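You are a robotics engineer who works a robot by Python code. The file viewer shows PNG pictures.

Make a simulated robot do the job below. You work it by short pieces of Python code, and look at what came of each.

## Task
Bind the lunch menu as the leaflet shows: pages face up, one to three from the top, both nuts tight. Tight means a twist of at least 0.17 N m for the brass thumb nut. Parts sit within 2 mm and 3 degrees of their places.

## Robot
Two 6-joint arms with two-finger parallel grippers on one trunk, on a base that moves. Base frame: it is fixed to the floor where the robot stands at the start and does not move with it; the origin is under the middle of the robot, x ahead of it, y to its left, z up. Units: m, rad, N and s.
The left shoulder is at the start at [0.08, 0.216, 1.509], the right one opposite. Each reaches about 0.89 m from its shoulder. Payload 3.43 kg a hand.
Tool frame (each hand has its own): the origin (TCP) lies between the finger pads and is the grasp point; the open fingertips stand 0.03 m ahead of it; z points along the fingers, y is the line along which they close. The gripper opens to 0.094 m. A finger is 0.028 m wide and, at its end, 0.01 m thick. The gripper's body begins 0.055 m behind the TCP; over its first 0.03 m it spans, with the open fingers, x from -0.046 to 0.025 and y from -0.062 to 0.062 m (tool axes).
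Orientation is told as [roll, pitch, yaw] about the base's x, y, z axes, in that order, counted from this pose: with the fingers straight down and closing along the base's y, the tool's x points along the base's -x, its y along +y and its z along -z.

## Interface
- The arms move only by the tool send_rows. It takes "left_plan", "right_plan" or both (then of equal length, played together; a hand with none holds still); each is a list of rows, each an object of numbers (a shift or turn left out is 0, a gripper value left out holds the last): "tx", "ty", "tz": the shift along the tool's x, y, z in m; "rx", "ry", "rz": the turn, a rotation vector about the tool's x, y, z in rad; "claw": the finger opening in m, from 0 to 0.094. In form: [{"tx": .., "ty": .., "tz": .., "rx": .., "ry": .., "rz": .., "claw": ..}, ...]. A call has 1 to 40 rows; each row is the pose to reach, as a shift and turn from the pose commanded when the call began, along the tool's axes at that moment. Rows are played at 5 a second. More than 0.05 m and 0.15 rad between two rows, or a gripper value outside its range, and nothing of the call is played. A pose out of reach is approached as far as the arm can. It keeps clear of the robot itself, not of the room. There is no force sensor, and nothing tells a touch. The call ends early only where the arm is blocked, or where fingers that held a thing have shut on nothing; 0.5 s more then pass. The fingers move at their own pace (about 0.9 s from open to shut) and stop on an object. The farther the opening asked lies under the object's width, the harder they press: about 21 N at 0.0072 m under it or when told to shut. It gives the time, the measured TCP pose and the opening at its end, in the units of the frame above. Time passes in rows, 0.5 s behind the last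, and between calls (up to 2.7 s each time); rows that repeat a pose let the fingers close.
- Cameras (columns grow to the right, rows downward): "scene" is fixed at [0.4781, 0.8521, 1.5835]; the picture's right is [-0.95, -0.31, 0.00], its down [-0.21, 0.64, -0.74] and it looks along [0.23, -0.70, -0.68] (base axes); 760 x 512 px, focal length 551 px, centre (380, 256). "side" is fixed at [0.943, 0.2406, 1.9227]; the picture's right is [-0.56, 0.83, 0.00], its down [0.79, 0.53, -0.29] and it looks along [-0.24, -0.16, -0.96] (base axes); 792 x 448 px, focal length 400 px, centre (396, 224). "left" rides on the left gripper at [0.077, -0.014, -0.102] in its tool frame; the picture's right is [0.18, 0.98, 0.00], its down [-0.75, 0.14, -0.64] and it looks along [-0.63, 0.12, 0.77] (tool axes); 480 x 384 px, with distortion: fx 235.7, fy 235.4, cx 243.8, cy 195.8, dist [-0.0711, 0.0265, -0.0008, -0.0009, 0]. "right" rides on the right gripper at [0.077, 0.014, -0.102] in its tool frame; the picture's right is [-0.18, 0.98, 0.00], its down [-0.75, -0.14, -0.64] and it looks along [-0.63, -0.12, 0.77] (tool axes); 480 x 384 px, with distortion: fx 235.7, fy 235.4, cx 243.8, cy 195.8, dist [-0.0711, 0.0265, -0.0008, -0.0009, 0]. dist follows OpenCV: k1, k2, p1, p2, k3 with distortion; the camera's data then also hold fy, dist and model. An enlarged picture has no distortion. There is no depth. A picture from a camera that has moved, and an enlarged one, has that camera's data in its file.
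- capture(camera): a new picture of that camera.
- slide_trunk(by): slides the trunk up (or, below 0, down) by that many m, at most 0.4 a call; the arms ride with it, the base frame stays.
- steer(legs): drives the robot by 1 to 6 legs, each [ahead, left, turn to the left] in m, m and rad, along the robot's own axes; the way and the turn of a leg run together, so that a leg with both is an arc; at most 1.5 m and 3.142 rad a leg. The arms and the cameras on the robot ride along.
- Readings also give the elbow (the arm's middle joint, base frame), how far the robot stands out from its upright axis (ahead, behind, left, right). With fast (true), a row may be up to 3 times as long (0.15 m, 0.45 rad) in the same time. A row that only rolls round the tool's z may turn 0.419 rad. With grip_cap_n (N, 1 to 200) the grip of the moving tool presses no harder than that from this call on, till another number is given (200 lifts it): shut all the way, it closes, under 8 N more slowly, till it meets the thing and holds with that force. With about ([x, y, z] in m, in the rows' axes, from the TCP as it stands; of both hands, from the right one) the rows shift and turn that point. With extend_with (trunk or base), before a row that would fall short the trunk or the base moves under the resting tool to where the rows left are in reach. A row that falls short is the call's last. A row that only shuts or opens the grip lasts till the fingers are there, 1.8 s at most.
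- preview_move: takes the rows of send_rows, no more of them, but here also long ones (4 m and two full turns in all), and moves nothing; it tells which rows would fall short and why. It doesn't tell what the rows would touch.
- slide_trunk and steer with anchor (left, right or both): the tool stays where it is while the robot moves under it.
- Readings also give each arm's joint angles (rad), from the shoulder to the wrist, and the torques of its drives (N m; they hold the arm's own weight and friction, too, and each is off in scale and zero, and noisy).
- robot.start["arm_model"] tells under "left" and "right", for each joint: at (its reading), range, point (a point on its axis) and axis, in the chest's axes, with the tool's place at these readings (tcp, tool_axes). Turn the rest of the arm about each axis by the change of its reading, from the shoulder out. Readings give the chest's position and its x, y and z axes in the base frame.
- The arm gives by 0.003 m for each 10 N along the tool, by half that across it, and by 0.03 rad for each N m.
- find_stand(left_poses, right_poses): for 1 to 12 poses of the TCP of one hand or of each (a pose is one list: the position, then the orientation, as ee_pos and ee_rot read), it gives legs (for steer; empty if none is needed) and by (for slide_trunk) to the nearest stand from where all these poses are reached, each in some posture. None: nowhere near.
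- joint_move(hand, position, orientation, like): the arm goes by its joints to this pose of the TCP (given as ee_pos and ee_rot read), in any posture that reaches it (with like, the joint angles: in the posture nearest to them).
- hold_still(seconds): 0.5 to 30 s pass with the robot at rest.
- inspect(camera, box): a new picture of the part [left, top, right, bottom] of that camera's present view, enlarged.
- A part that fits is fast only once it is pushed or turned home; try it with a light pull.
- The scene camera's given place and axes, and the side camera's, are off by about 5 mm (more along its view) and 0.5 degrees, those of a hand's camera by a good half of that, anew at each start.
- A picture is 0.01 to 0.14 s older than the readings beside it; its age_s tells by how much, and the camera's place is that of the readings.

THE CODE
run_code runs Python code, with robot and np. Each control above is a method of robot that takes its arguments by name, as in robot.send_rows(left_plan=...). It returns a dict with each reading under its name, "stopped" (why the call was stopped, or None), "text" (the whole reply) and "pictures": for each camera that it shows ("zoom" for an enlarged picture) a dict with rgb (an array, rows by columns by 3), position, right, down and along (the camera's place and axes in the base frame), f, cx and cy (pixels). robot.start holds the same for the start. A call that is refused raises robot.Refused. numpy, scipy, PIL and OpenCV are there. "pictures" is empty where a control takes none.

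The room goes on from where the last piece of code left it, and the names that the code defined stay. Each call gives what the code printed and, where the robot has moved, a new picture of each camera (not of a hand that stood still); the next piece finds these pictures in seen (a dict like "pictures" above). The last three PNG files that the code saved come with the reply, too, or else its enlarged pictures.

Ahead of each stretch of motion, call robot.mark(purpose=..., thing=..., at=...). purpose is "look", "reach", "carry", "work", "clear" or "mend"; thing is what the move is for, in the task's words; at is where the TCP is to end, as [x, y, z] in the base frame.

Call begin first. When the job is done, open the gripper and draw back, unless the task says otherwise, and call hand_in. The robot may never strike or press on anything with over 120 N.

Request:
begin()

```text
The code runs in /workdir/runs/start0.
time_s: 0.0
left_ee_pos: [0.4415, 0.3276, 0.9922]
left_ee_rot: [0.001, 0.0, 0.0]
left_gripper_width: 0.0941
left_joint angles: [0.302, 0.072, 0.0, 1.768, 0.0, -1.838, -0.302]
left_joint torques: [0.3, 7.8, 0.47, 4.32, 0.0, -0.18, 0.02]
left_elbow: [0.1409, 0.2352, 1.151]
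right_ee_pos: [0.4161, -0.43, 0.9931]
right_ee_rot: [-0.001, 0.001, -0.001]
right_gripper_width: 0.0941
right_joint angles: [0.569, 0.126, 0.0, 1.7, 0.0, -1.826, -0.569]
right_joint torques: [-0.14, 10.62, -0.27, 6.71, 0.06, -0.07, 0.04]
right_elbow: [0.1503, -0.2617, 1.1524]
trunk travel left (down, up): [-0.84, 0.0]
robot x, y, heading: [-0.0011, 0.0028, 0.002]
stands out: [0.489, 0.332, 0.39, 0.492]
chest position: [0.0009, -0.0001, 1.5078]
chest axes: [[1.0, 0.0, -0.0002], [0.0, 1.0, 0.0], [0.0002, 0.0, 1.0]]
at 0 s; pictures: scene, right, left, side
```

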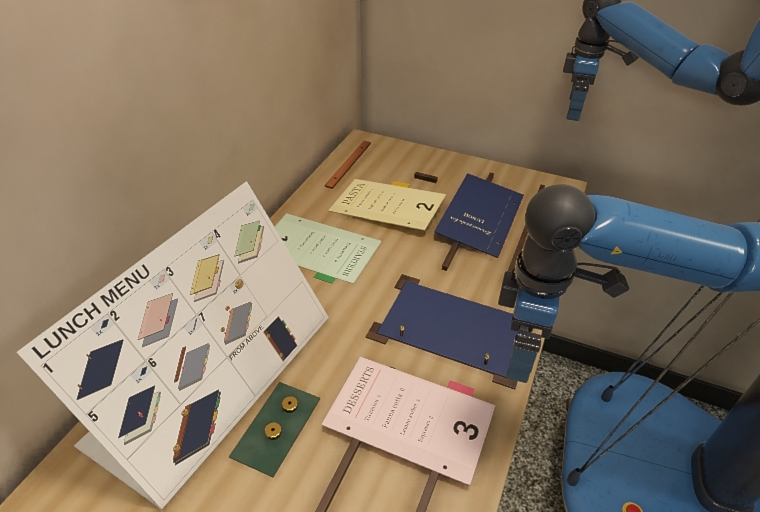

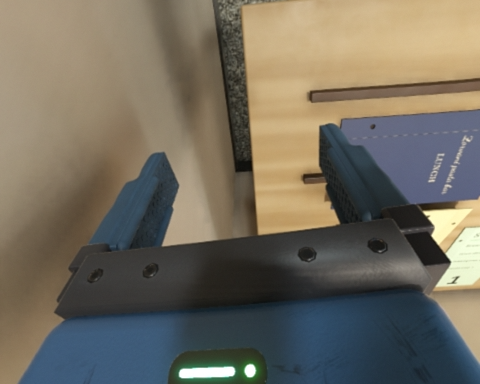

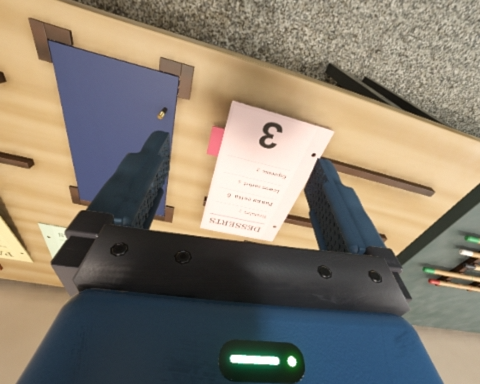

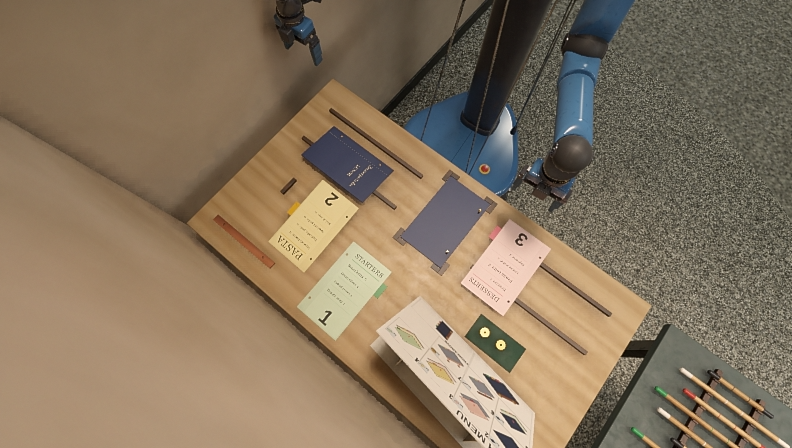

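```python
from PIL import Image
def save(p,name):
    Image.fromarray(p['rgb']).save(name)
def insp(cam,box,name):
    r=robot.inspect(camera=cam,box=box)
    p=r['pictures']['zoom']; save(p,name); return p
p=insp('scene',[10,170,340,512],'a.png'); print({k:(v if k!='rgb' else v.shape) for k,v in p.items()})
p=insp('scene',[30,270,190,430],'b.png')
p=insp('scene',[150,180,310,340],'c.png')
print(robot.start.keys()); print(robot.start['arm_model'])
```

```text
{'position': array([0.4781, 0.8521, 1.5835]), 'right': array([-0.9515, -0.3078,  0.    ]), 'down': array([-0.2082,  0.6436, -0.7365]), 'along': array([ 0.2267, -0.7008, -0.6764]), 'f': 824.2, 'cx': 568.9, 'cy': 128.7, 'age_s': 0.03, 'rgb': (512, 760, 3)}
dict_keys(['stopped', 'text', 'time_s', 'left_ee_pos', 'left_ee_rot', 'left_gripper_width', 'left_joint angles', 'left_joint torques', 'left_elbow', 'right_ee_pos', 'right_ee_rot', 'right_gripper_width', 'right_joint angles', 'right_joint torques', 'right_elbow', 'trunk travel left (down, up)', 'robot x, y, heading', 'stands out', 'chest position', 'chest axes', 'pictures', 'arm_model'])
{'left': {'at': [0.30142, 0.07069, 0.0, 1.76802, 0.0, -1.8387, -0.30124], 'range': [[-1.8675, 1.8675], [-1.15192, 2.16421], [0.0, 0.0], [0.03491, 2.56563], [-2.86234, 2.86234], [-2.00713, 2.00713], [-3.00197, 3.00197]], 'point': [[0.0797, 0.2157, 0.1021], [0.0797, 0.2157, 0.0002], [0.0871, 0.2179, -0.1082], [0.1395, 0.2342, -0.3587], [0.2424, 0.2662, -0.3675], [0.4413, 0.328, -0.3103], [0.4413, 0.328, -0.3803]], 'axis': [[-0.0002, 0.0, 1.0], [0.2968, -0.9549, 0.0001], [0.0, 0.0, 0.0], [0.2968, -0.9549, 0.0001], [-0.9208, -0.2862, -0.2649], [0.2968, -0.9549, 0.0], [-0.0002, 0.0, 1.0]], 'slides': [False, False, False, False, False, False, False], 'tcp': [0.4413, 0.328, -0.5153], 'tool_axes':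 [[-1.0, 0.0, -0.0002], [0.0, 1.0, 0.0], [0.0002, 0.0, -1.0]]}, 'right': {'at': [0.56863, 0.12549, 0.0, 1.70065, 0.0, -1.82631, -0.56863], 'range': [[-1.8675, 1.8675], [-1.15192, 2.16421], [0.0, 0.0], [0.03491, 2.56563], [-2.86234, 2.86234], [-2.00713, 2.00713], [-3.00197, 3.00197]], 'point': [[0.0797, -0.2156, 0.1021], [0.0797, -0.2156, 0.0002], [0.0912, -0.2229, -0.1076], [0.149, -0.2598, -0.3547], [0.2397, -0.3178, -0.3648], [0.4158, -0.4303, -0.3102], [0.4158, -0.4303, -0.3802]], 'axis': [[0.0002, 0.0, -1.0], [-0.5384, -0.8427, -0.0001], [0.0, 0.0, 0.0], [-0.5384, -0.8427, -0.0001], [0.8153, -0.521, 0.2528], [-0.5385, -0.8427, 0.0], [0.0001, 0.0, -1.0]], 'slides': [False, False, False, False, False, False, False], 'tcp': [0.4158, -0.4303, -0.5152], 'tool_axes': [[-1.0, 0.0001, -0.0001], [0.0001, 1.0, 0.0], [0.0001, 0.0, -1.0]]}}
at 0 s; pictures: a.png, b.png, c.png
```

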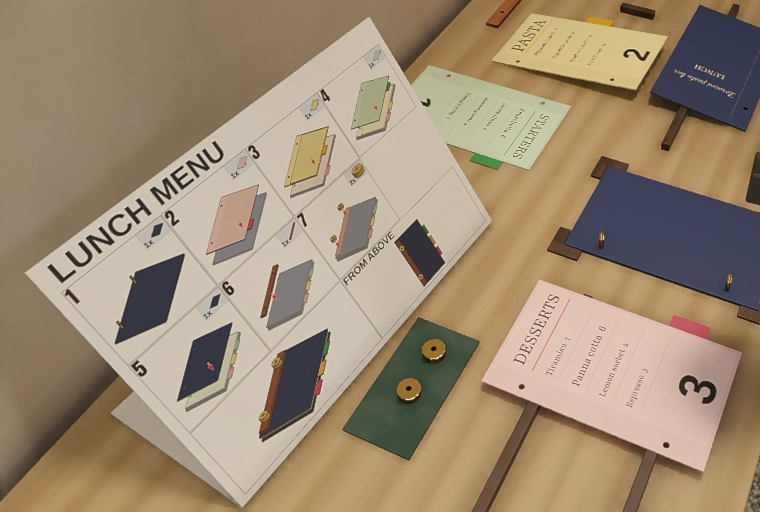

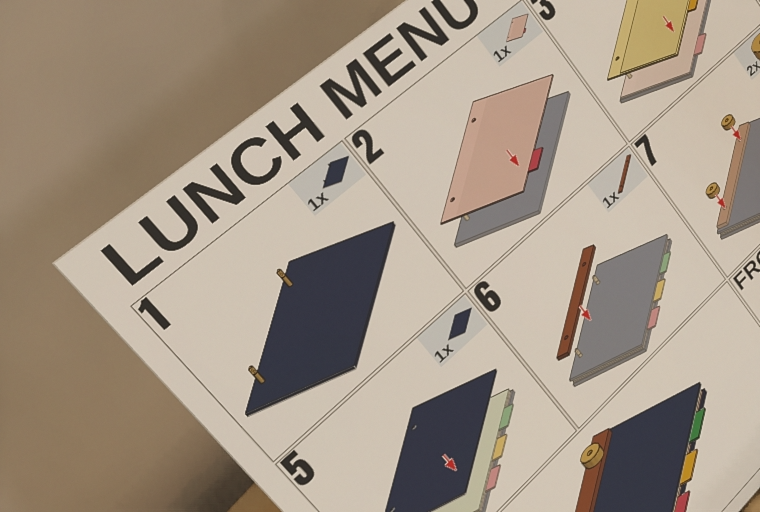

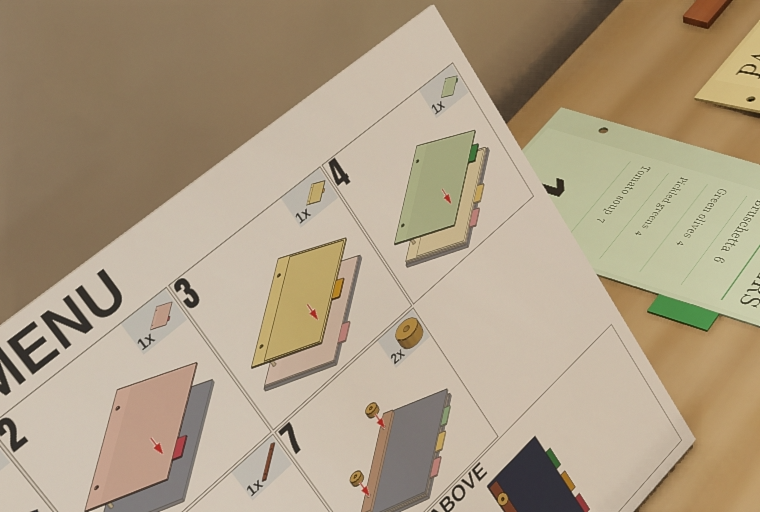

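```python
p=insp('scene',[150,300,310,470],'a.png')
p=insp('side',[190,90,460,350],'b.png')
p=insp('side',[380,150,630,380],'c.png')
```

```text
at 0 s; pictures: a.png, b.png, c.png
```

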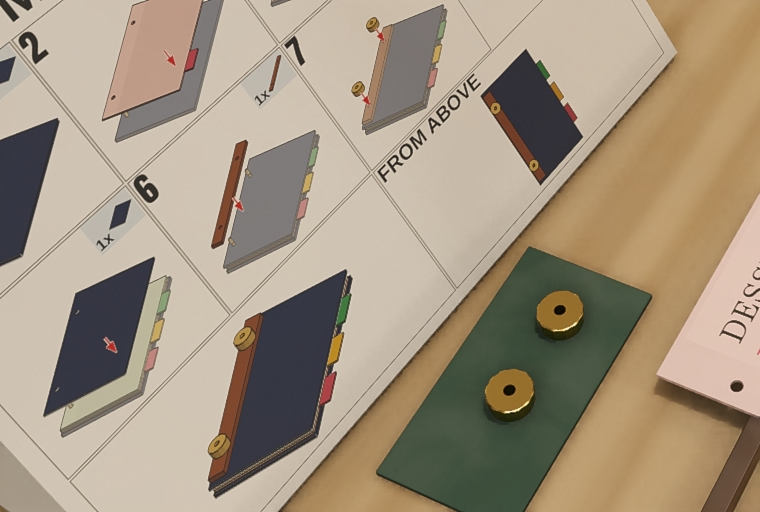

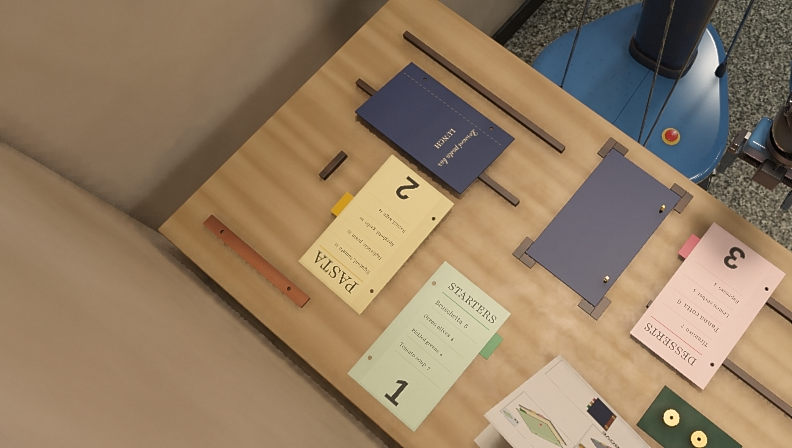

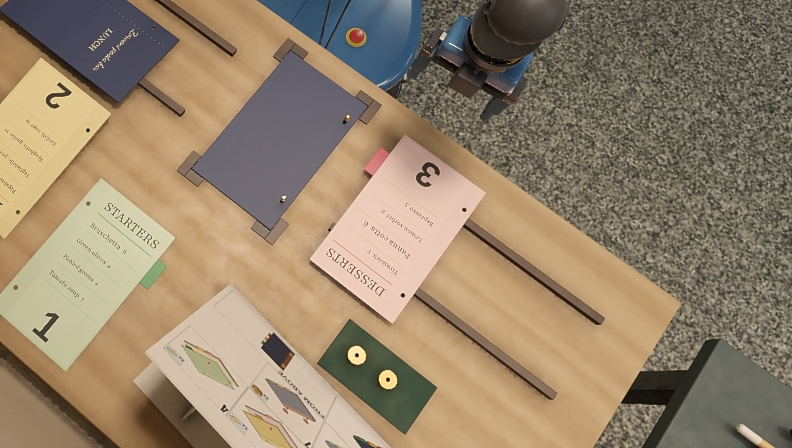

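```python
p=insp('scene',[320,130,470,240],'a.png')
p=insp('scene',[420,160,560,280],'b.png')
p=insp('scene',[270,200,400,295],'c.png')
```

```text
at 0 s; pictures: a.png, b.png, c.png
```

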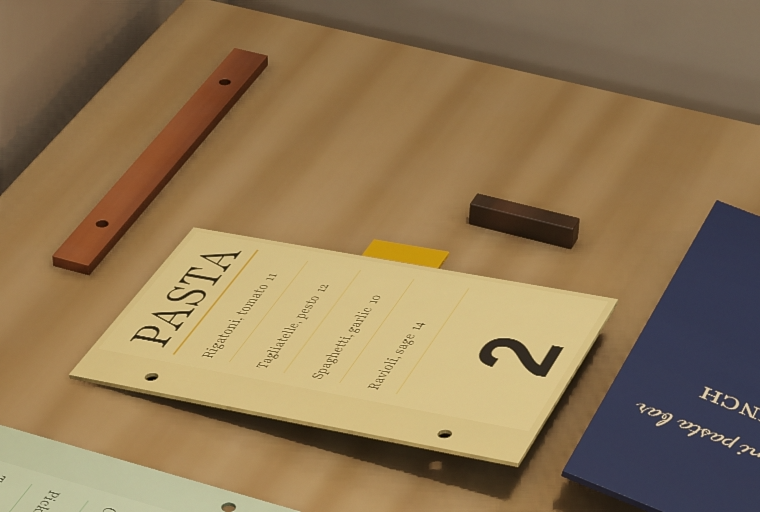

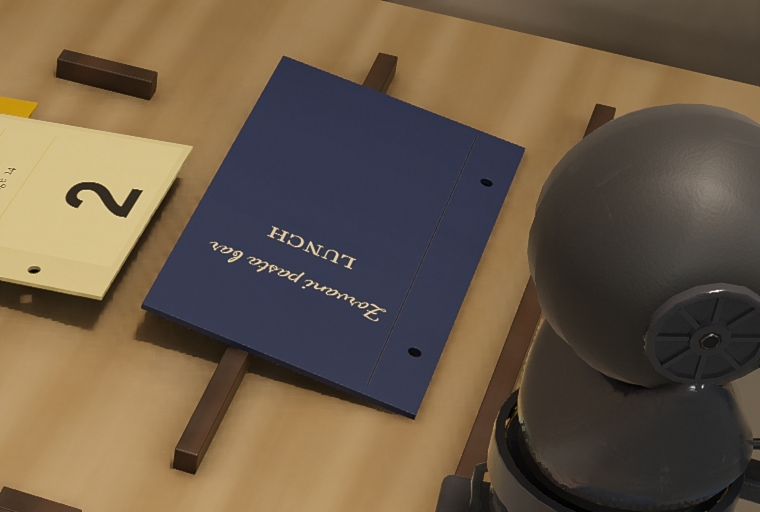

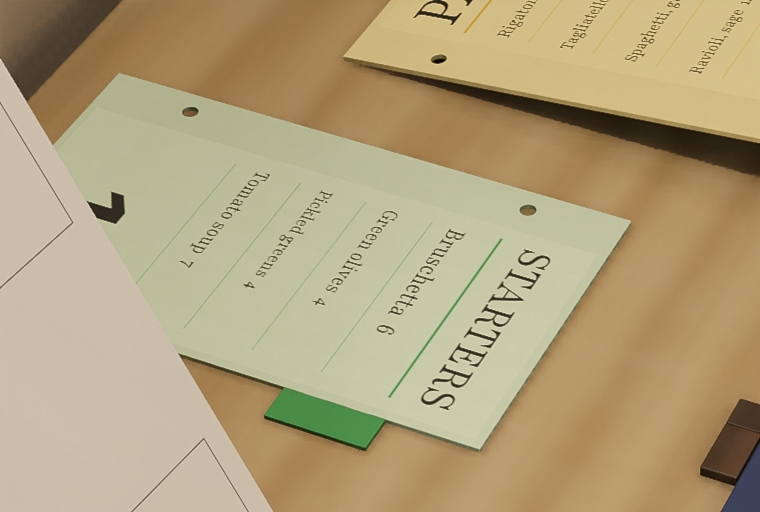

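```python
p=insp('scene',[355,265,545,395],'a.png')
p=insp('scene',[310,350,510,512],'b.png')
p=insp('scene',[230,375,330,470],'c.png')
```

```text
at 0 s; pictures: a.png, b.png, c.png
```

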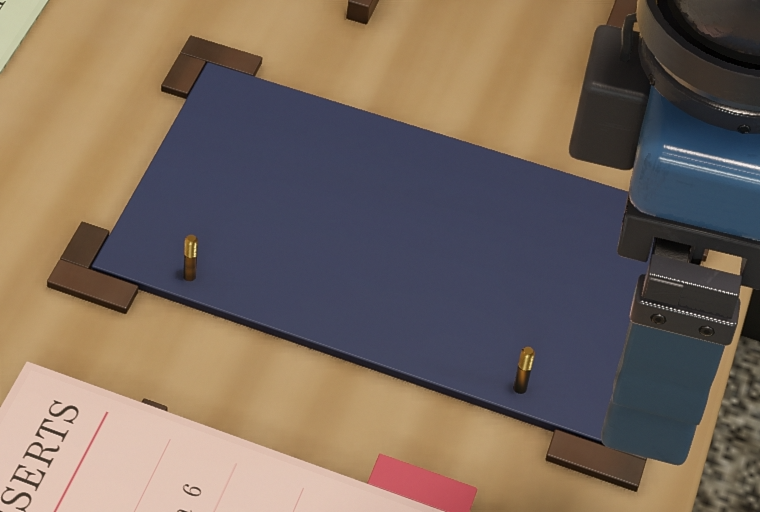

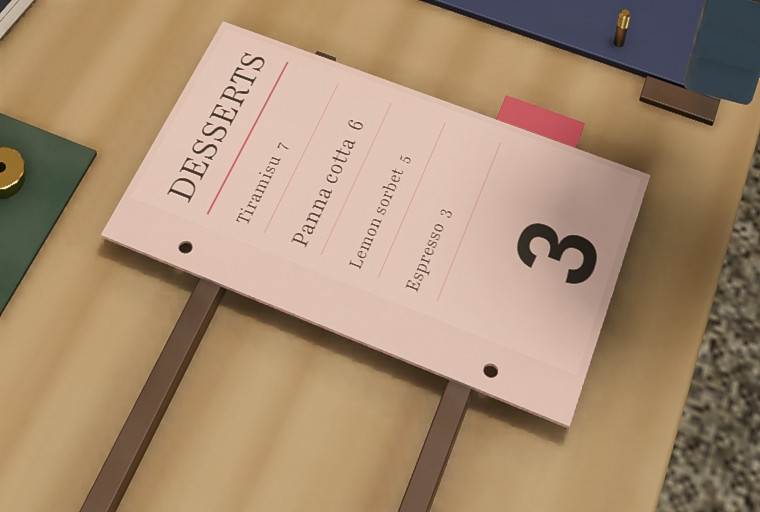

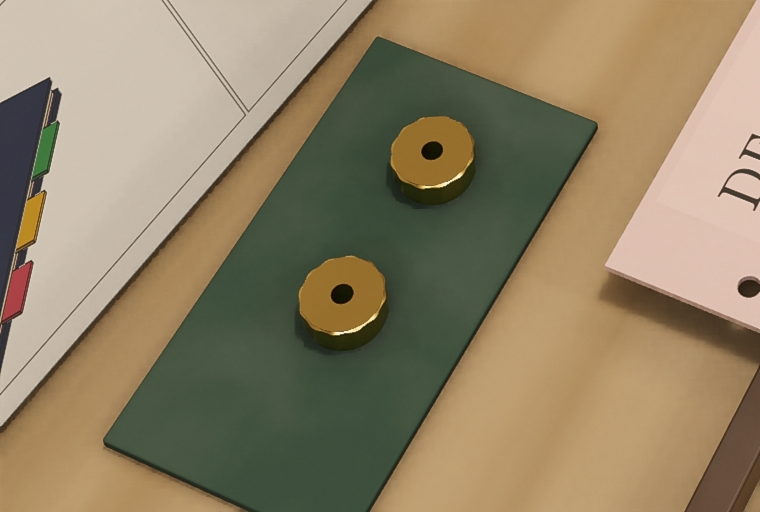

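```python
import cv2
def ray(p,u,v):
    if 'dist' in p and p['dist'] is not None:
        K=np.array([[p['f'],0,p['cx']],[0,p.get('fy',p['f']),p['cy']],[0,0,1]])
        x,y=cv2.undistortPoints(np.array([[[u,v]]],float),K,np.array(p['dist'],float))[0,0]
    else:
        x,y=(u-p['cx'])/p['f'],(v-p['cy'])/p['f']
    d=np.array(p['along'])+x*np.array(p['right'])+y*np.array(p['down'])
    return np.array(p['position'],float),d/np.linalg.norm(d)
def onz(p,u,v,z):
    o,d=ray(p,u,v); return o+d*(z-o[2])/d[2]
def tri(obs):
    A=np.zeros((3,3));b=np.zeros(3);rs=[ray(*o) for o in obs]
    for o,d in rs:
        M=np.eye(3)-np.outer(d,d);A+=M;b+=M@o
    X=np.linalg.solve(A,b)
    return X,[np.linalg.norm(np.cross(X-o,d)) for o,d in rs]
def proj(p,X):
    X=np.array(X,float)-np.array(p['position'])
    c=np.array([X@np.array(p['right']),X@np.array(p['down']),X@np.array(p['along'])])
    if 'dist' in p and p['dist'] is not None:
        K=np.array([[p['f'],0,p['cx']],[0,p.get('fy',p['f']),p['cy']],[0,0,1]])
        return cv2.projectPoints(c.reshape(1,3),np.zeros(3),np.zeros(3),K,np.array(p['dist'],float))[0][0,0]
    return np.array([p['cx']+p['f']*c[0]/c[2],p['cy']+p['f']*c[1]/c[2]])
np.set_printoptions(precision=4,suppress=True,linewidth=160)
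for k,p in robot.start['pictures'].items(): print(k,{k:(v if k!='rgb' else v.shape) for k,v in p.items()})
Z={}
Z['s1']=insp('side',[285,235,405,345],'a.png')
Z['s2']=insp('side',[205,170,365,280],'b.png')
Z['s3']=insp('side',[385,165,505,280],'c.png')
```

```text
scene {'position': array([0.4781, 0.8521, 1.5835]), 'right': array([-0.9515, -0.3078,  0.    ]), 'down': array([-0.2082,  0.6436, -0.7365]), 'along': array([ 0.2267, -0.7008, -0.6764]), 'f': 550.6, 'cx': 380.0, 'cy': 256.0, 'age_s': 0.03, 'rgb': (512, 760, 3)}
right {'position': array([ 0.3385, -0.4158,  1.094 ]), 'right': array([0.1837, 0.983 , 0.0002]), 'down': array([ 0.754 , -0.141 ,  0.6416]), 'along': array([ 0.6307, -0.1177, -0.7671]), 'f': 235.7, 'cx': 243.8, 'cy': 195.8, 'fy': 235.4, 'dist': array([-0.0711,  0.0265, -0.0008, -0.0009,  0.    ]), 'model': 'radial', 'age_s': 0.026, 'rgb': (384, 480, 3)}
left {'position': array([0.3634, 0.3132, 1.0942]), 'right': array([-0.1837,  0.983 ,  0.0003]), 'down': array([0.7535, 0.1405, 0.6423]), 'along': array([ 0.6313,  0.1182, -0.7665]), 'f': 235.7, 'cx': 243.8, 'cy': 195.8, 'fy': 235.4, 'dist': array([-0.0711,  0.0265, -0.0008, -0.0009,  0.    ]), 'model': 'radial', 'age_s': 0.055, 'rgb': (384, 480, 3)}
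side {'position': array([0.943 , 0.2406, 1.9227]), 'right': array([-0.5555,  0.8315,  0.    ]), 'down': array([ 0.7948,  0.5309, -0.2939]), 'along': array([-0.2444, -0.1633, -0.9558]), 'f': 399.7, 'cx': 396.0, 'cy': 224.0, 'age_s': 0.035, 'rgb': (448, 792, 3)}
at 0 s; pictures: a.png, b.png, c.png
```

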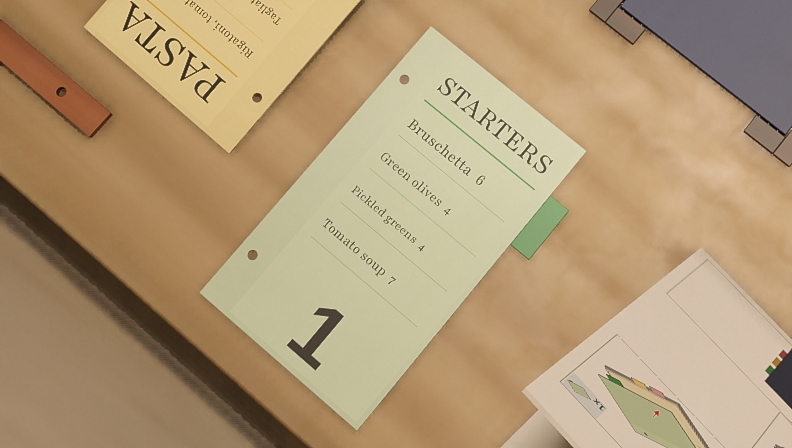

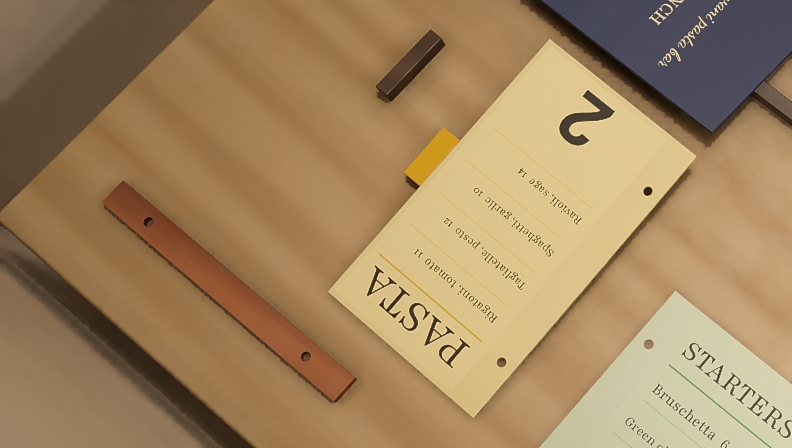

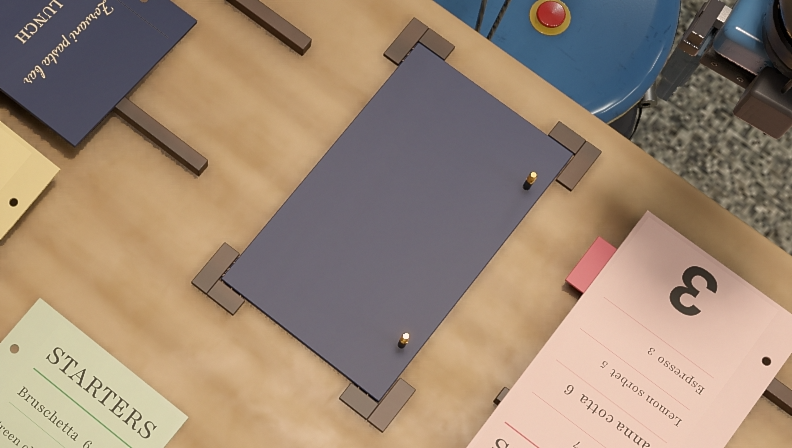

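```python
def zoom(cam,box): return robot.inspect(camera=cam,box=box)['pictures']['zoom']
Z['c2']=zoom('scene',[320,130,470,240])
Z['cc']=zoom('scene',[420,160,560,280])
Z['c1']=zoom('scene',[270,200,400,295])
Z['cb']=zoom('scene',[355,265,545,395])
Z['c3']=zoom('scene',[310,350,510,512])
Z['cn']=zoom('scene',[230,375,330,470])
Z['s4']=insp('side',[290,105,430,215],'a.png')
Z['s5']=insp('side',[450,210,570,325],'b.png')
Z['s6']=insp('side',[455,305,535,380],'c.png')
def T(name,*obs):
    X,e=tri([(Z[k],u,v) for k,u,v in obs]); print(name,X,np.round(np.array(e)*1000,1)); return X
T('p1 TL',('c1',631,220),('s1',431,26))
T('p1 TR',('c1',480,449),('s1',586,151))
T('p1 BL',('c1',120,73),('s1',201,293))
T('p1 hT',('c1',528,210),('s1',404,79))
T('p1 hB',('c1',190,112),('s1',252,255))
T('p2 TL',('c2',69,375),('s2',474,417))
T('p2 TR',('c2',194,228),('s2',329,292))
T('p2 BL',('c2',518,464),('s2',696,157))
T('p2 BR',('c2',618,299),('s2',549,40))
T('p2 hT',('c2',152,377),('s2',501,362))
T('p2 hB',('c2',445,434),('s2',648,191))
T('strip h1',('c2',102,224),('s2',306,356))
T('strip h2',('c2',225,82),('s2',148,222))
T('post far tip',('cb',191,238),('s3',406,336))
T('post near tip',('cb',528,350),('s3',533,175))
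T('back far L',('cb',93,267),('s3',379,400))
T('back far R',('cb',207,63),('s3',223,277))
```

```text
p1 TL [ 0.7624 -0.031   0.7765] [2.3 2.3]
p1 TR [0.7761 0.114  0.7774] [2.2 2.2]
p1 BL [ 1.0054 -0.0526  0.7787] [3.5 3.5]
p1 hT [ 0.8053 -0.0244  0.7761] [2.3 2.3]
p1 hB [ 0.9656 -0.0392  0.7771] [2.9 2.9]
p2 TL [ 0.9171 -0.0963  0.7765] [2.6 2.6]
p2 TR [ 0.9022 -0.2412  0.7746] [3.3 3.3]
p2 BL [ 0.6751 -0.0719  0.7986] [2.4 2.4]
p2 BR [ 0.6599 -0.2177  0.7974] [2.8 2.8]
p2 hT [ 0.8747 -0.1037  0.7798] [2.8 2.8]
p2 hB [ 0.7153 -0.0867  0.7956] [2.4 2.4]
strip h1 [ 0.9487 -0.2227  0.7797] [3. 3.]
strip h2 [ 0.9347 -0.3848  0.7772] [3.5 3.5]
post far tip [0.6428 0.2172 0.8093] [1.6 1.6]
post near tip [0.4828 0.2319 0.808 ] [1.2 1.2]
back far L [0.688  0.2255 0.7811] [1.5 1.5]
back far R [0.6737 0.0771 0.7809] [1.1 1.1]
at 0 s; pictures: a.png, b.png, c.png
```

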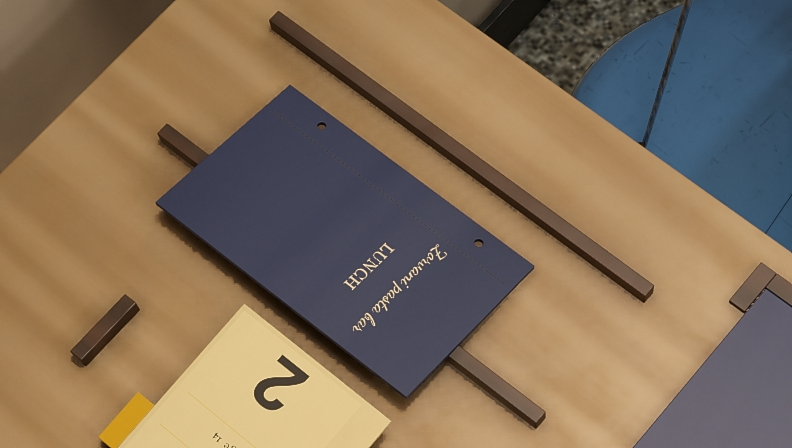

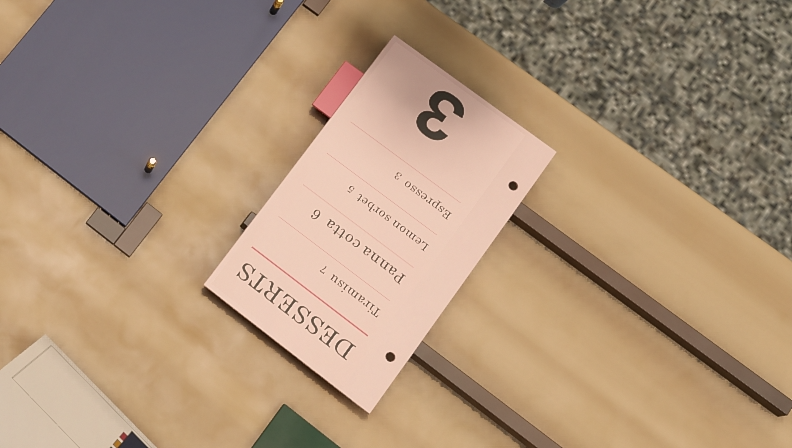

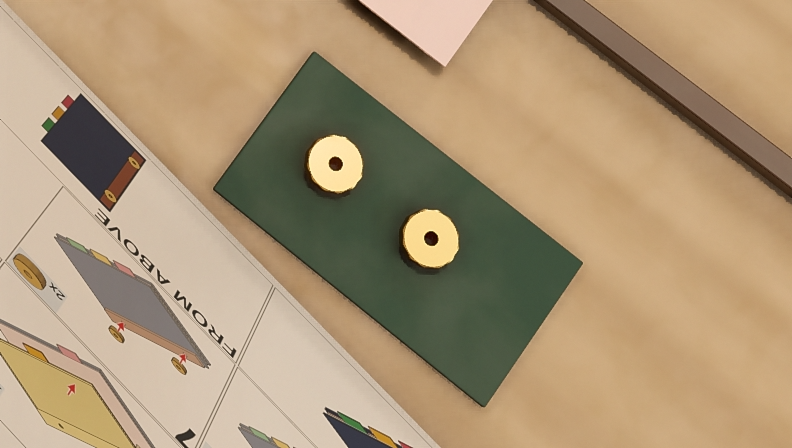

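```python
T('cov near-left(TL)',('cc',415,416),('s4',534,266))
T('cov far-left(TR)',('cc',142,306),('s4',407,397))
T('cov near-right(BL)',('cc',525,148),('s4',290,85))
T('cov far-right(BR)',('cc',283,56),('s4',156,203))
T('cov hT',('cc',415,352),('s4',479,243))
T('cov hB',('cc',486,183),('s4',322,126))
T('p3 TL',('c3',102,236),('s5',370,412))
T('p3 TR',('c3',223,22),('s5',204,286))
T('p3 BL',('c3',569,426),('s5',556,152))
T('p3 BR',('c3',650,176),('s5',394,36))
T('p3 hT',('c3',185,247),('s5',390,356))
T('p3 hB',('c3',491,371),('s5',513,186))
T('nutA',('cn',432,150),('s6',336,163))
T('nutB',('cn',342,293),('s6',431,238))
T('mat c1',('cn',378,37),('s6',214,188))
T('mat c2',('cn',598,123),('s6',314,52))
T('mat c3',('cn',104,440),('s6',484,406))
T('block top a',('c2',477,194),('s2',377,85))
T('block top b',('c2',579,219),('s2',433,30))
T('block top c',('c2',470,203),('s2',387,94))
T('block top d',('c2',574,230),('s2',443,38))
T('rail cov end a',('cc',174,450),('s4',535,422))
T('rail cov end b',('cc',196,455),('s4',545,412))
T('rail cov end c',('cc',379,53),('s4',158,133))
T('rail cov end d',('cc',397,56),('s4',168,124))
ps=robot.start['pictures']
for n,(u,v) in dict(nr=(332,79),fr=(187,224),nl=(651,307)).items(): print(n,onz(ps['side'],u,v,0.775))
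for n,(u,v) in dict(r1a=(270,22),r1b=(280,12),r1c=(644,296),r1d=(654,285)).items(): print(n,onz(Z['s4'],u,v,0.79))
for n,(u,v) in dict(r3a=(241,221),r3b=(250,211),r4=(790,400)).items(): print(n,onz(Z['s5'],u,v,0.79))
for n,(u,v) in dict(sa=(103,201),sb=(123,181),sc=(357,380),sd=(337,401)).items(): print(n,onz(Z['s2'],u,v,0.78))
for n,(u,v) in dict(p1br=(359,429),tab1=(553,197),tab2=(568,210),tab3=(530,258),edge=(0,173),edge2=(310,447),leaf1=(702,250),leaf2=(523,392)).items(): print(n,onz(Z['s1'],u,v,0.777))
for n,(u,v) in dict(nr=(418,43),nl=(574,154)).items(): print(n,onz(Z['s3'],u,v,0.781))
p=insp('left',[190,90,350,250],'a.png')
p=insp('right',[290,70,480,300],'b.png')
p=insp('scene',[370,195,450,245],'c.png')
```

```text
cov near-left(TL) [ 0.5052 -0.0596  0.7741] [1.3 1.3]
cov far-left(TR) [ 0.653  -0.0729  0.7979] [1.9 1.9]
cov near-right(BL) [ 0.481  -0.3109  0.7718] [1.8 1.8]
cov far-right(BR) [ 0.6293 -0.3246  0.7957] [2.5 2.5]
cov hT [ 0.5133 -0.1053  0.7769] [1.8 1.8]
cov hB [ 0.4978 -0.2667  0.7744] [1.6 1.6]
p3 TL [0.7092 0.4405 0.7942] [1.2 1.2]
p3 TR [0.6967 0.2962 0.7926] [2.2 2.2]
p3 BL [0.4667 0.4635 0.793 ] [0.8 0.8]
p3 BR [0.4526 0.3191 0.7907] [1.3 1.3]
p3 hT [0.6672 0.4333 0.7943] [1. 1.]
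p3 hB [0.5072 0.4488 0.7929] [1.1 1.1]
nutA [0.7753 0.4202 0.7942] [1.5 1.5]
nutB [0.78   0.4723 0.7945] [1.5 1.5]
mat c1 [0.8141 0.3809 0.7817] [1.7 1.7]
mat c2 [0.7353 0.3884 0.7811] [1.9 1.9]
mat c3 [0.8283 0.5297 0.7834] [1.4 1.4]
block top a [ 0.7585 -0.3081  0.7842] [2. 2.]
block top b [ 0.6993 -0.3009  0.7845] [2.5 2.5]
block top c [ 0.7598 -0.2972  0.7848] [2.3 2.3]
block top d [ 0.6999 -0.2912  0.7835] [2.7 2.7]
rail cov end a [0.6139 0.0141 0.7853] [1.1 1.1]
rail cov end b [0.603  0.0158 0.7864] [1.7 1.7]
rail cov end c [ 0.5769 -0.3672  0.7816] [1.8 1.8]
rail cov end d [ 0.5663 -0.3652  0.7828] [2.2 2.2]
nr [ 0.3432 -0.4203  0.775 ]
fr [ 0.9983 -0.4776  0.775 ]
nl [0.4534 0.7795 0.775 ]
r1a [ 0.4531 -0.3482  0.79  ]
r1b [ 0.4413 -0.347   0.79  ]
r1c [0.4869 0.0279 0.79  ]
r1d [0.4751 0.0294 0.79  ]
r3a [0.6418 0.2955 0.79  ]
r3b [0.6316 0.2972 0.79  ]
r4 [0.5358 0.6866 0.79  ]
sa [ 0.9438 -0.4194  0.78  ]
sb [ 0.9238 -0.4174  0.78  ]
sc [ 0.9446 -0.1794  0.78  ]
sd [ 0.9643 -0.1817  0.78  ]
p1br [1.0205 0.0934 0.777 ]
tab1 [0.818  0.1141 0.777 ]
tab2 [0.8197 0.128  0.777 ]
tab3 [0.862  0.1247 0.777 ]
edge [ 1.0212 -0.2206  0.777 ]
edge2 [1.0482 0.0729 0.777 ]
leaf1 [0.7908 0.2214 0.777 ]
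leaf2 [0.939  0.1719 0.777 ]
nr [0.4274 0.1001 0.781 ]
nl [0.4401 0.2501 0.781 ]
at 0 s; pictures: a.png, b.png, c.png
```

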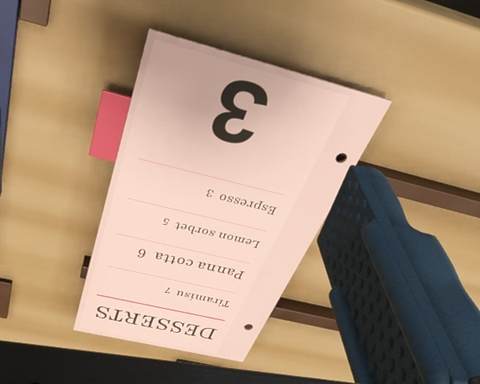

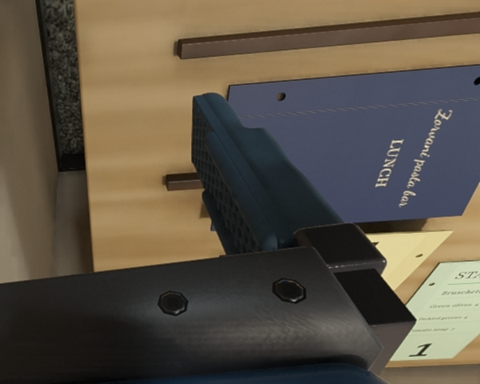

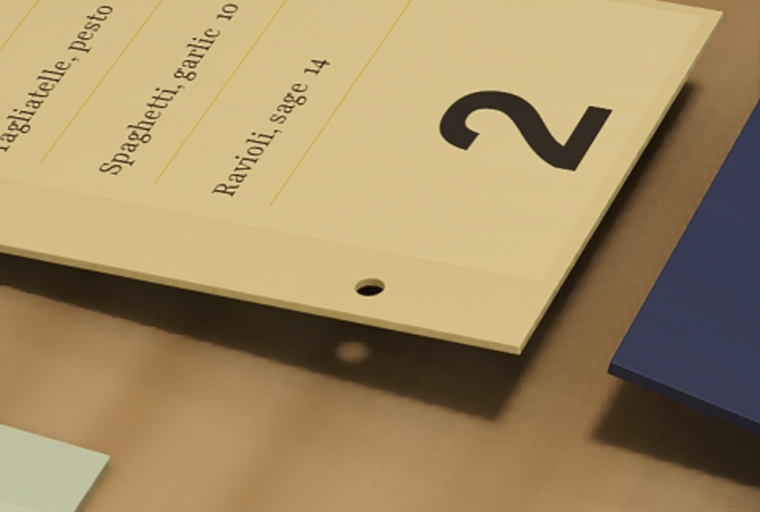

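```python
Z['gl']=insp('scene',[470,270,610,390],'a.png')
Z['gr']=insp('scene',[530,30,660,125],'b.png')
Z['grs']=insp('side',[255,0,350,72],'c.png')
```

```text
at 0 s; pictures: a.png, b.png, c.png
```

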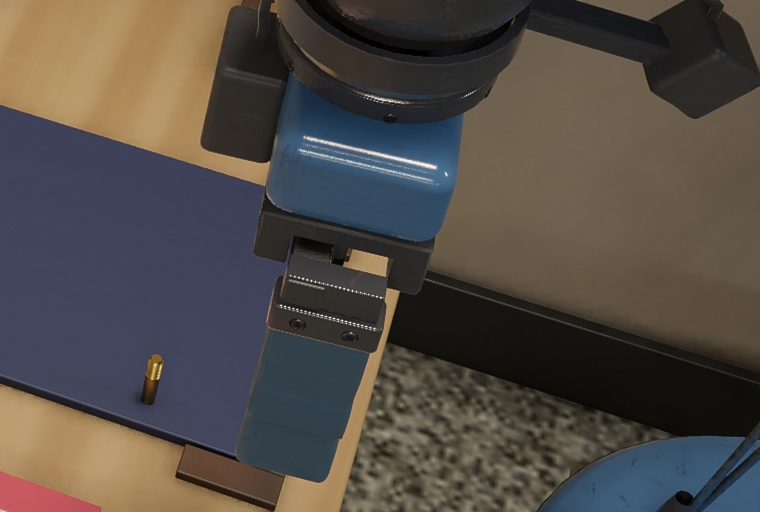

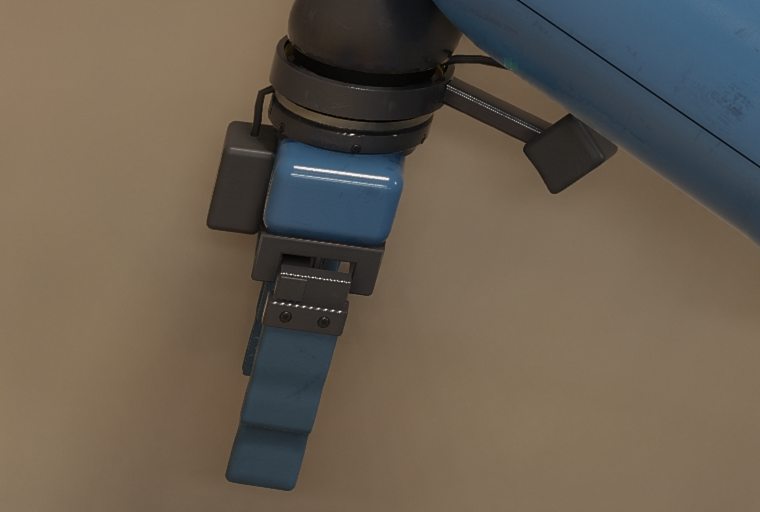

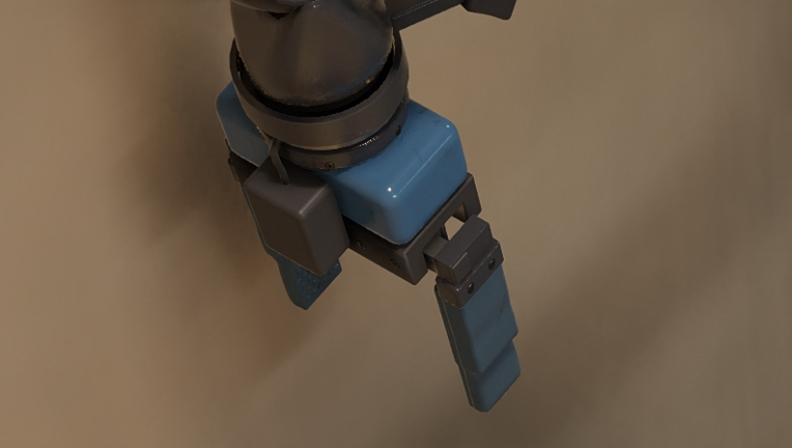

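```python
Z['fr1']=insp('right',[100,140,200,230],'a.png')
Z['fr2']=insp('right',[300,115,410,215],'b.png')
Z['tab']=insp('scene',[305,262,350,290],'c.png')
```

```text
at 0 s; pictures: a.png, b.png, c.png
```

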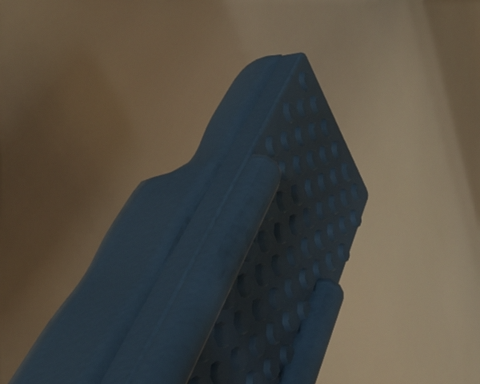

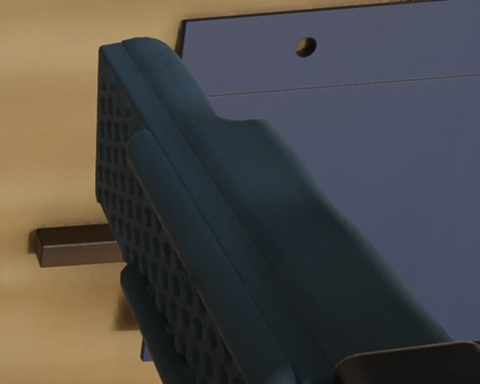

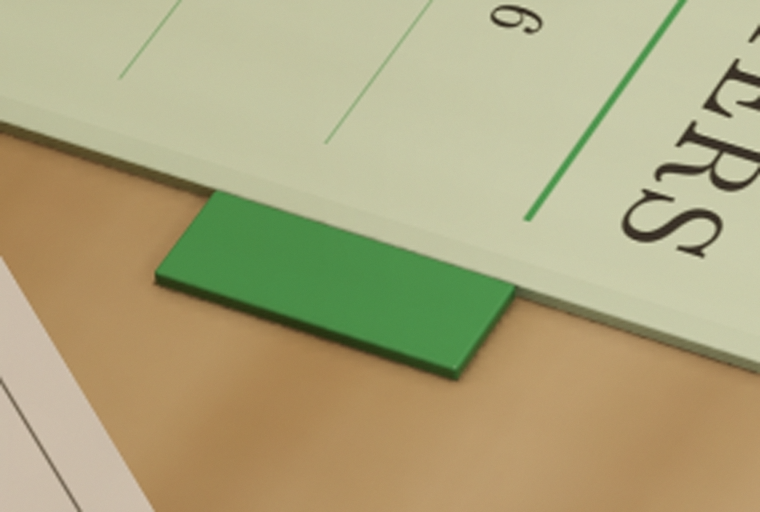

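```python
from scipy import ndimage as ndi
from scipy.optimize import least_squares
from scipy.spatial.transform import Rotation as Rot, Slerp
def prep(p):
    if '_f' not in p: p['_f']=cv2.GaussianBlur(p['rgb'].astype(np.float32),(0,0),0.8)
    return p['_f']
def samp(p,pts):
    f=prep(p); pts=np.asarray(pts)
    return np.stack([ndi.map_coordinates(f[...,c],[pts[...,1]-0.5,pts[...,0]-0.5],order=1,mode='nearest') for c in range(3)],-1)
def edge2d(p,a,b,w=4,n=30,t0=0.05,t1=0.95):
    a=np.array(a,float);b=np.array(b,float);d=(b-a)/np.linalg.norm(b-a);nn=np.array([-d[1],d[0]])
    s=np.arange(-w,w+.01,0.25);out=[];H,W=p['rgb'].shape[:2]
    for t in np.linspace(t0,t1,n):
        c=a+(b-a)*t
        if not(w+2<c[0]<W-w-2 and w+2<c[1]<H-w-2): continue
        pr=np.mean([samp(p,c+k*d+s[:,None]*nn) for k in (-1.5,0,1.5)],0)
        g=np.linalg.norm(np.gradient(pr,axis=0),axis=1);g=ndi.gaussian_filter1d(g,2);i=np.argmax(g)
        if 0<i<len(s)-1 and g[i]>0.8:
            o=0.5*(g[i-1]-g[i+1])/(g[i-1]-2*g[i]+g[i+1]);out.append(c+(s[i]+o*.25)*nn)
    return np.array(out)
def fitline(P):
    best=None
    for i in range(len(P)):
        for j in range(i+3,len(P),2):
            d=P[j]-P[i];n=np.array([-d[1],d[0]])/np.linalg.norm(d);k=np.abs((P-P[i])@n)<0.5
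            if best is None or k.sum()>best.sum(): best=k
    Q=P[best];c=Q.mean(0);n=np.linalg.svd(Q-c)[2][1];return np.r_[n,-n@c]
def refpoly(p,C,w=3):
    L=[fitline(edge2d(p,C[i],C[(i+1)%len(C)],w)) for i in range(len(C))]
    o=[]
    for i in range(len(C)):
        x=np.cross(L[i-1],L[i]);o.append(x[:2]/x[2])
    return np.array(o)
def refhole(p,c,r0,r1):
    c=np.array(c,float)
    for it in range(2):
        s=np.arange(r0,r1,0.25);P=[]
        for a in np.linspace(0,2*np.pi,36,endpoint=False):
            d=np.array([np.cos(a),np.sin(a)]);pr=samp(p,c+s[:,None]*d)
            g=ndi.gaussian_filter1d(np.linalg.norm(np.gradient(pr,axis=0),axis=1),2);P.append(c+s[np.argmax(g)]*d)
        e=cv2.fitEllipse(np.array(P,np.float32));c=np.array(e[0])
    return c,e[1]
def montage(ps,name,cols=2,scale=1):
    ims=[p['rgb'] if isinstance(p,dict) else p for p in ps]
    H=max(i.shape[0] for i in ims);W=max(i.shape[1] for i in ims);rows=-(-len(ims)//cols)
    M=np.zeros((rows*H,cols*W,3),np.uint8)
    for k,i in enumerate(ims): M[(k//cols)*H:(k//cols)*H+i.shape[0],(k%cols)*W:(k%cols)*W+i.shape[1]]=i
    if scale!=1: M=cv2.resize(M,None,fx=scale,fy=scale,interpolation=cv2.INTER_CUBIC)
    Image.fromarray(M).save(name)
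Z['l3']=zoom('left',[190,90,350,250])
Z['lb']=zoom('left',[20,10,210,230])
Z['lp']=zoom('left',[130,50,210,130])
Z['fl1']=zoom('left',[100,120,200,210])
Z['fl2']=zoom('left',[285,145,385,235])
Z['rc']=zoom('right',[290,70,480,300])
Z['rp']=zoom('right',[410,200,480,295])
montage([Z['lb'],Z['lp']],'a.png');montage([Z['fl1'],Z['fl2']],'b.png');montage([Z['rc'],Z['rp']],'c.png')
print({k:(v if k not in('rgb','_f') else v.shape) for k,v in Z['lp'].items()})
```

```text
{'position': array([0.3634, 0.3132, 1.0942]), 'right': array([-0.1837,  0.983 ,  0.0003]), 'down': array([0.7535, 0.1405, 0.6423]), 'along': array([ 0.6313,  0.1182, -0.7665]), 'f': 1069.8, 'cx': 584.0, 'cy': 684.9, 'age_s': 0.055, 'rgb': (384, 480, 3)}
at 0 s; pictures: a.png, b.png, c.png
```

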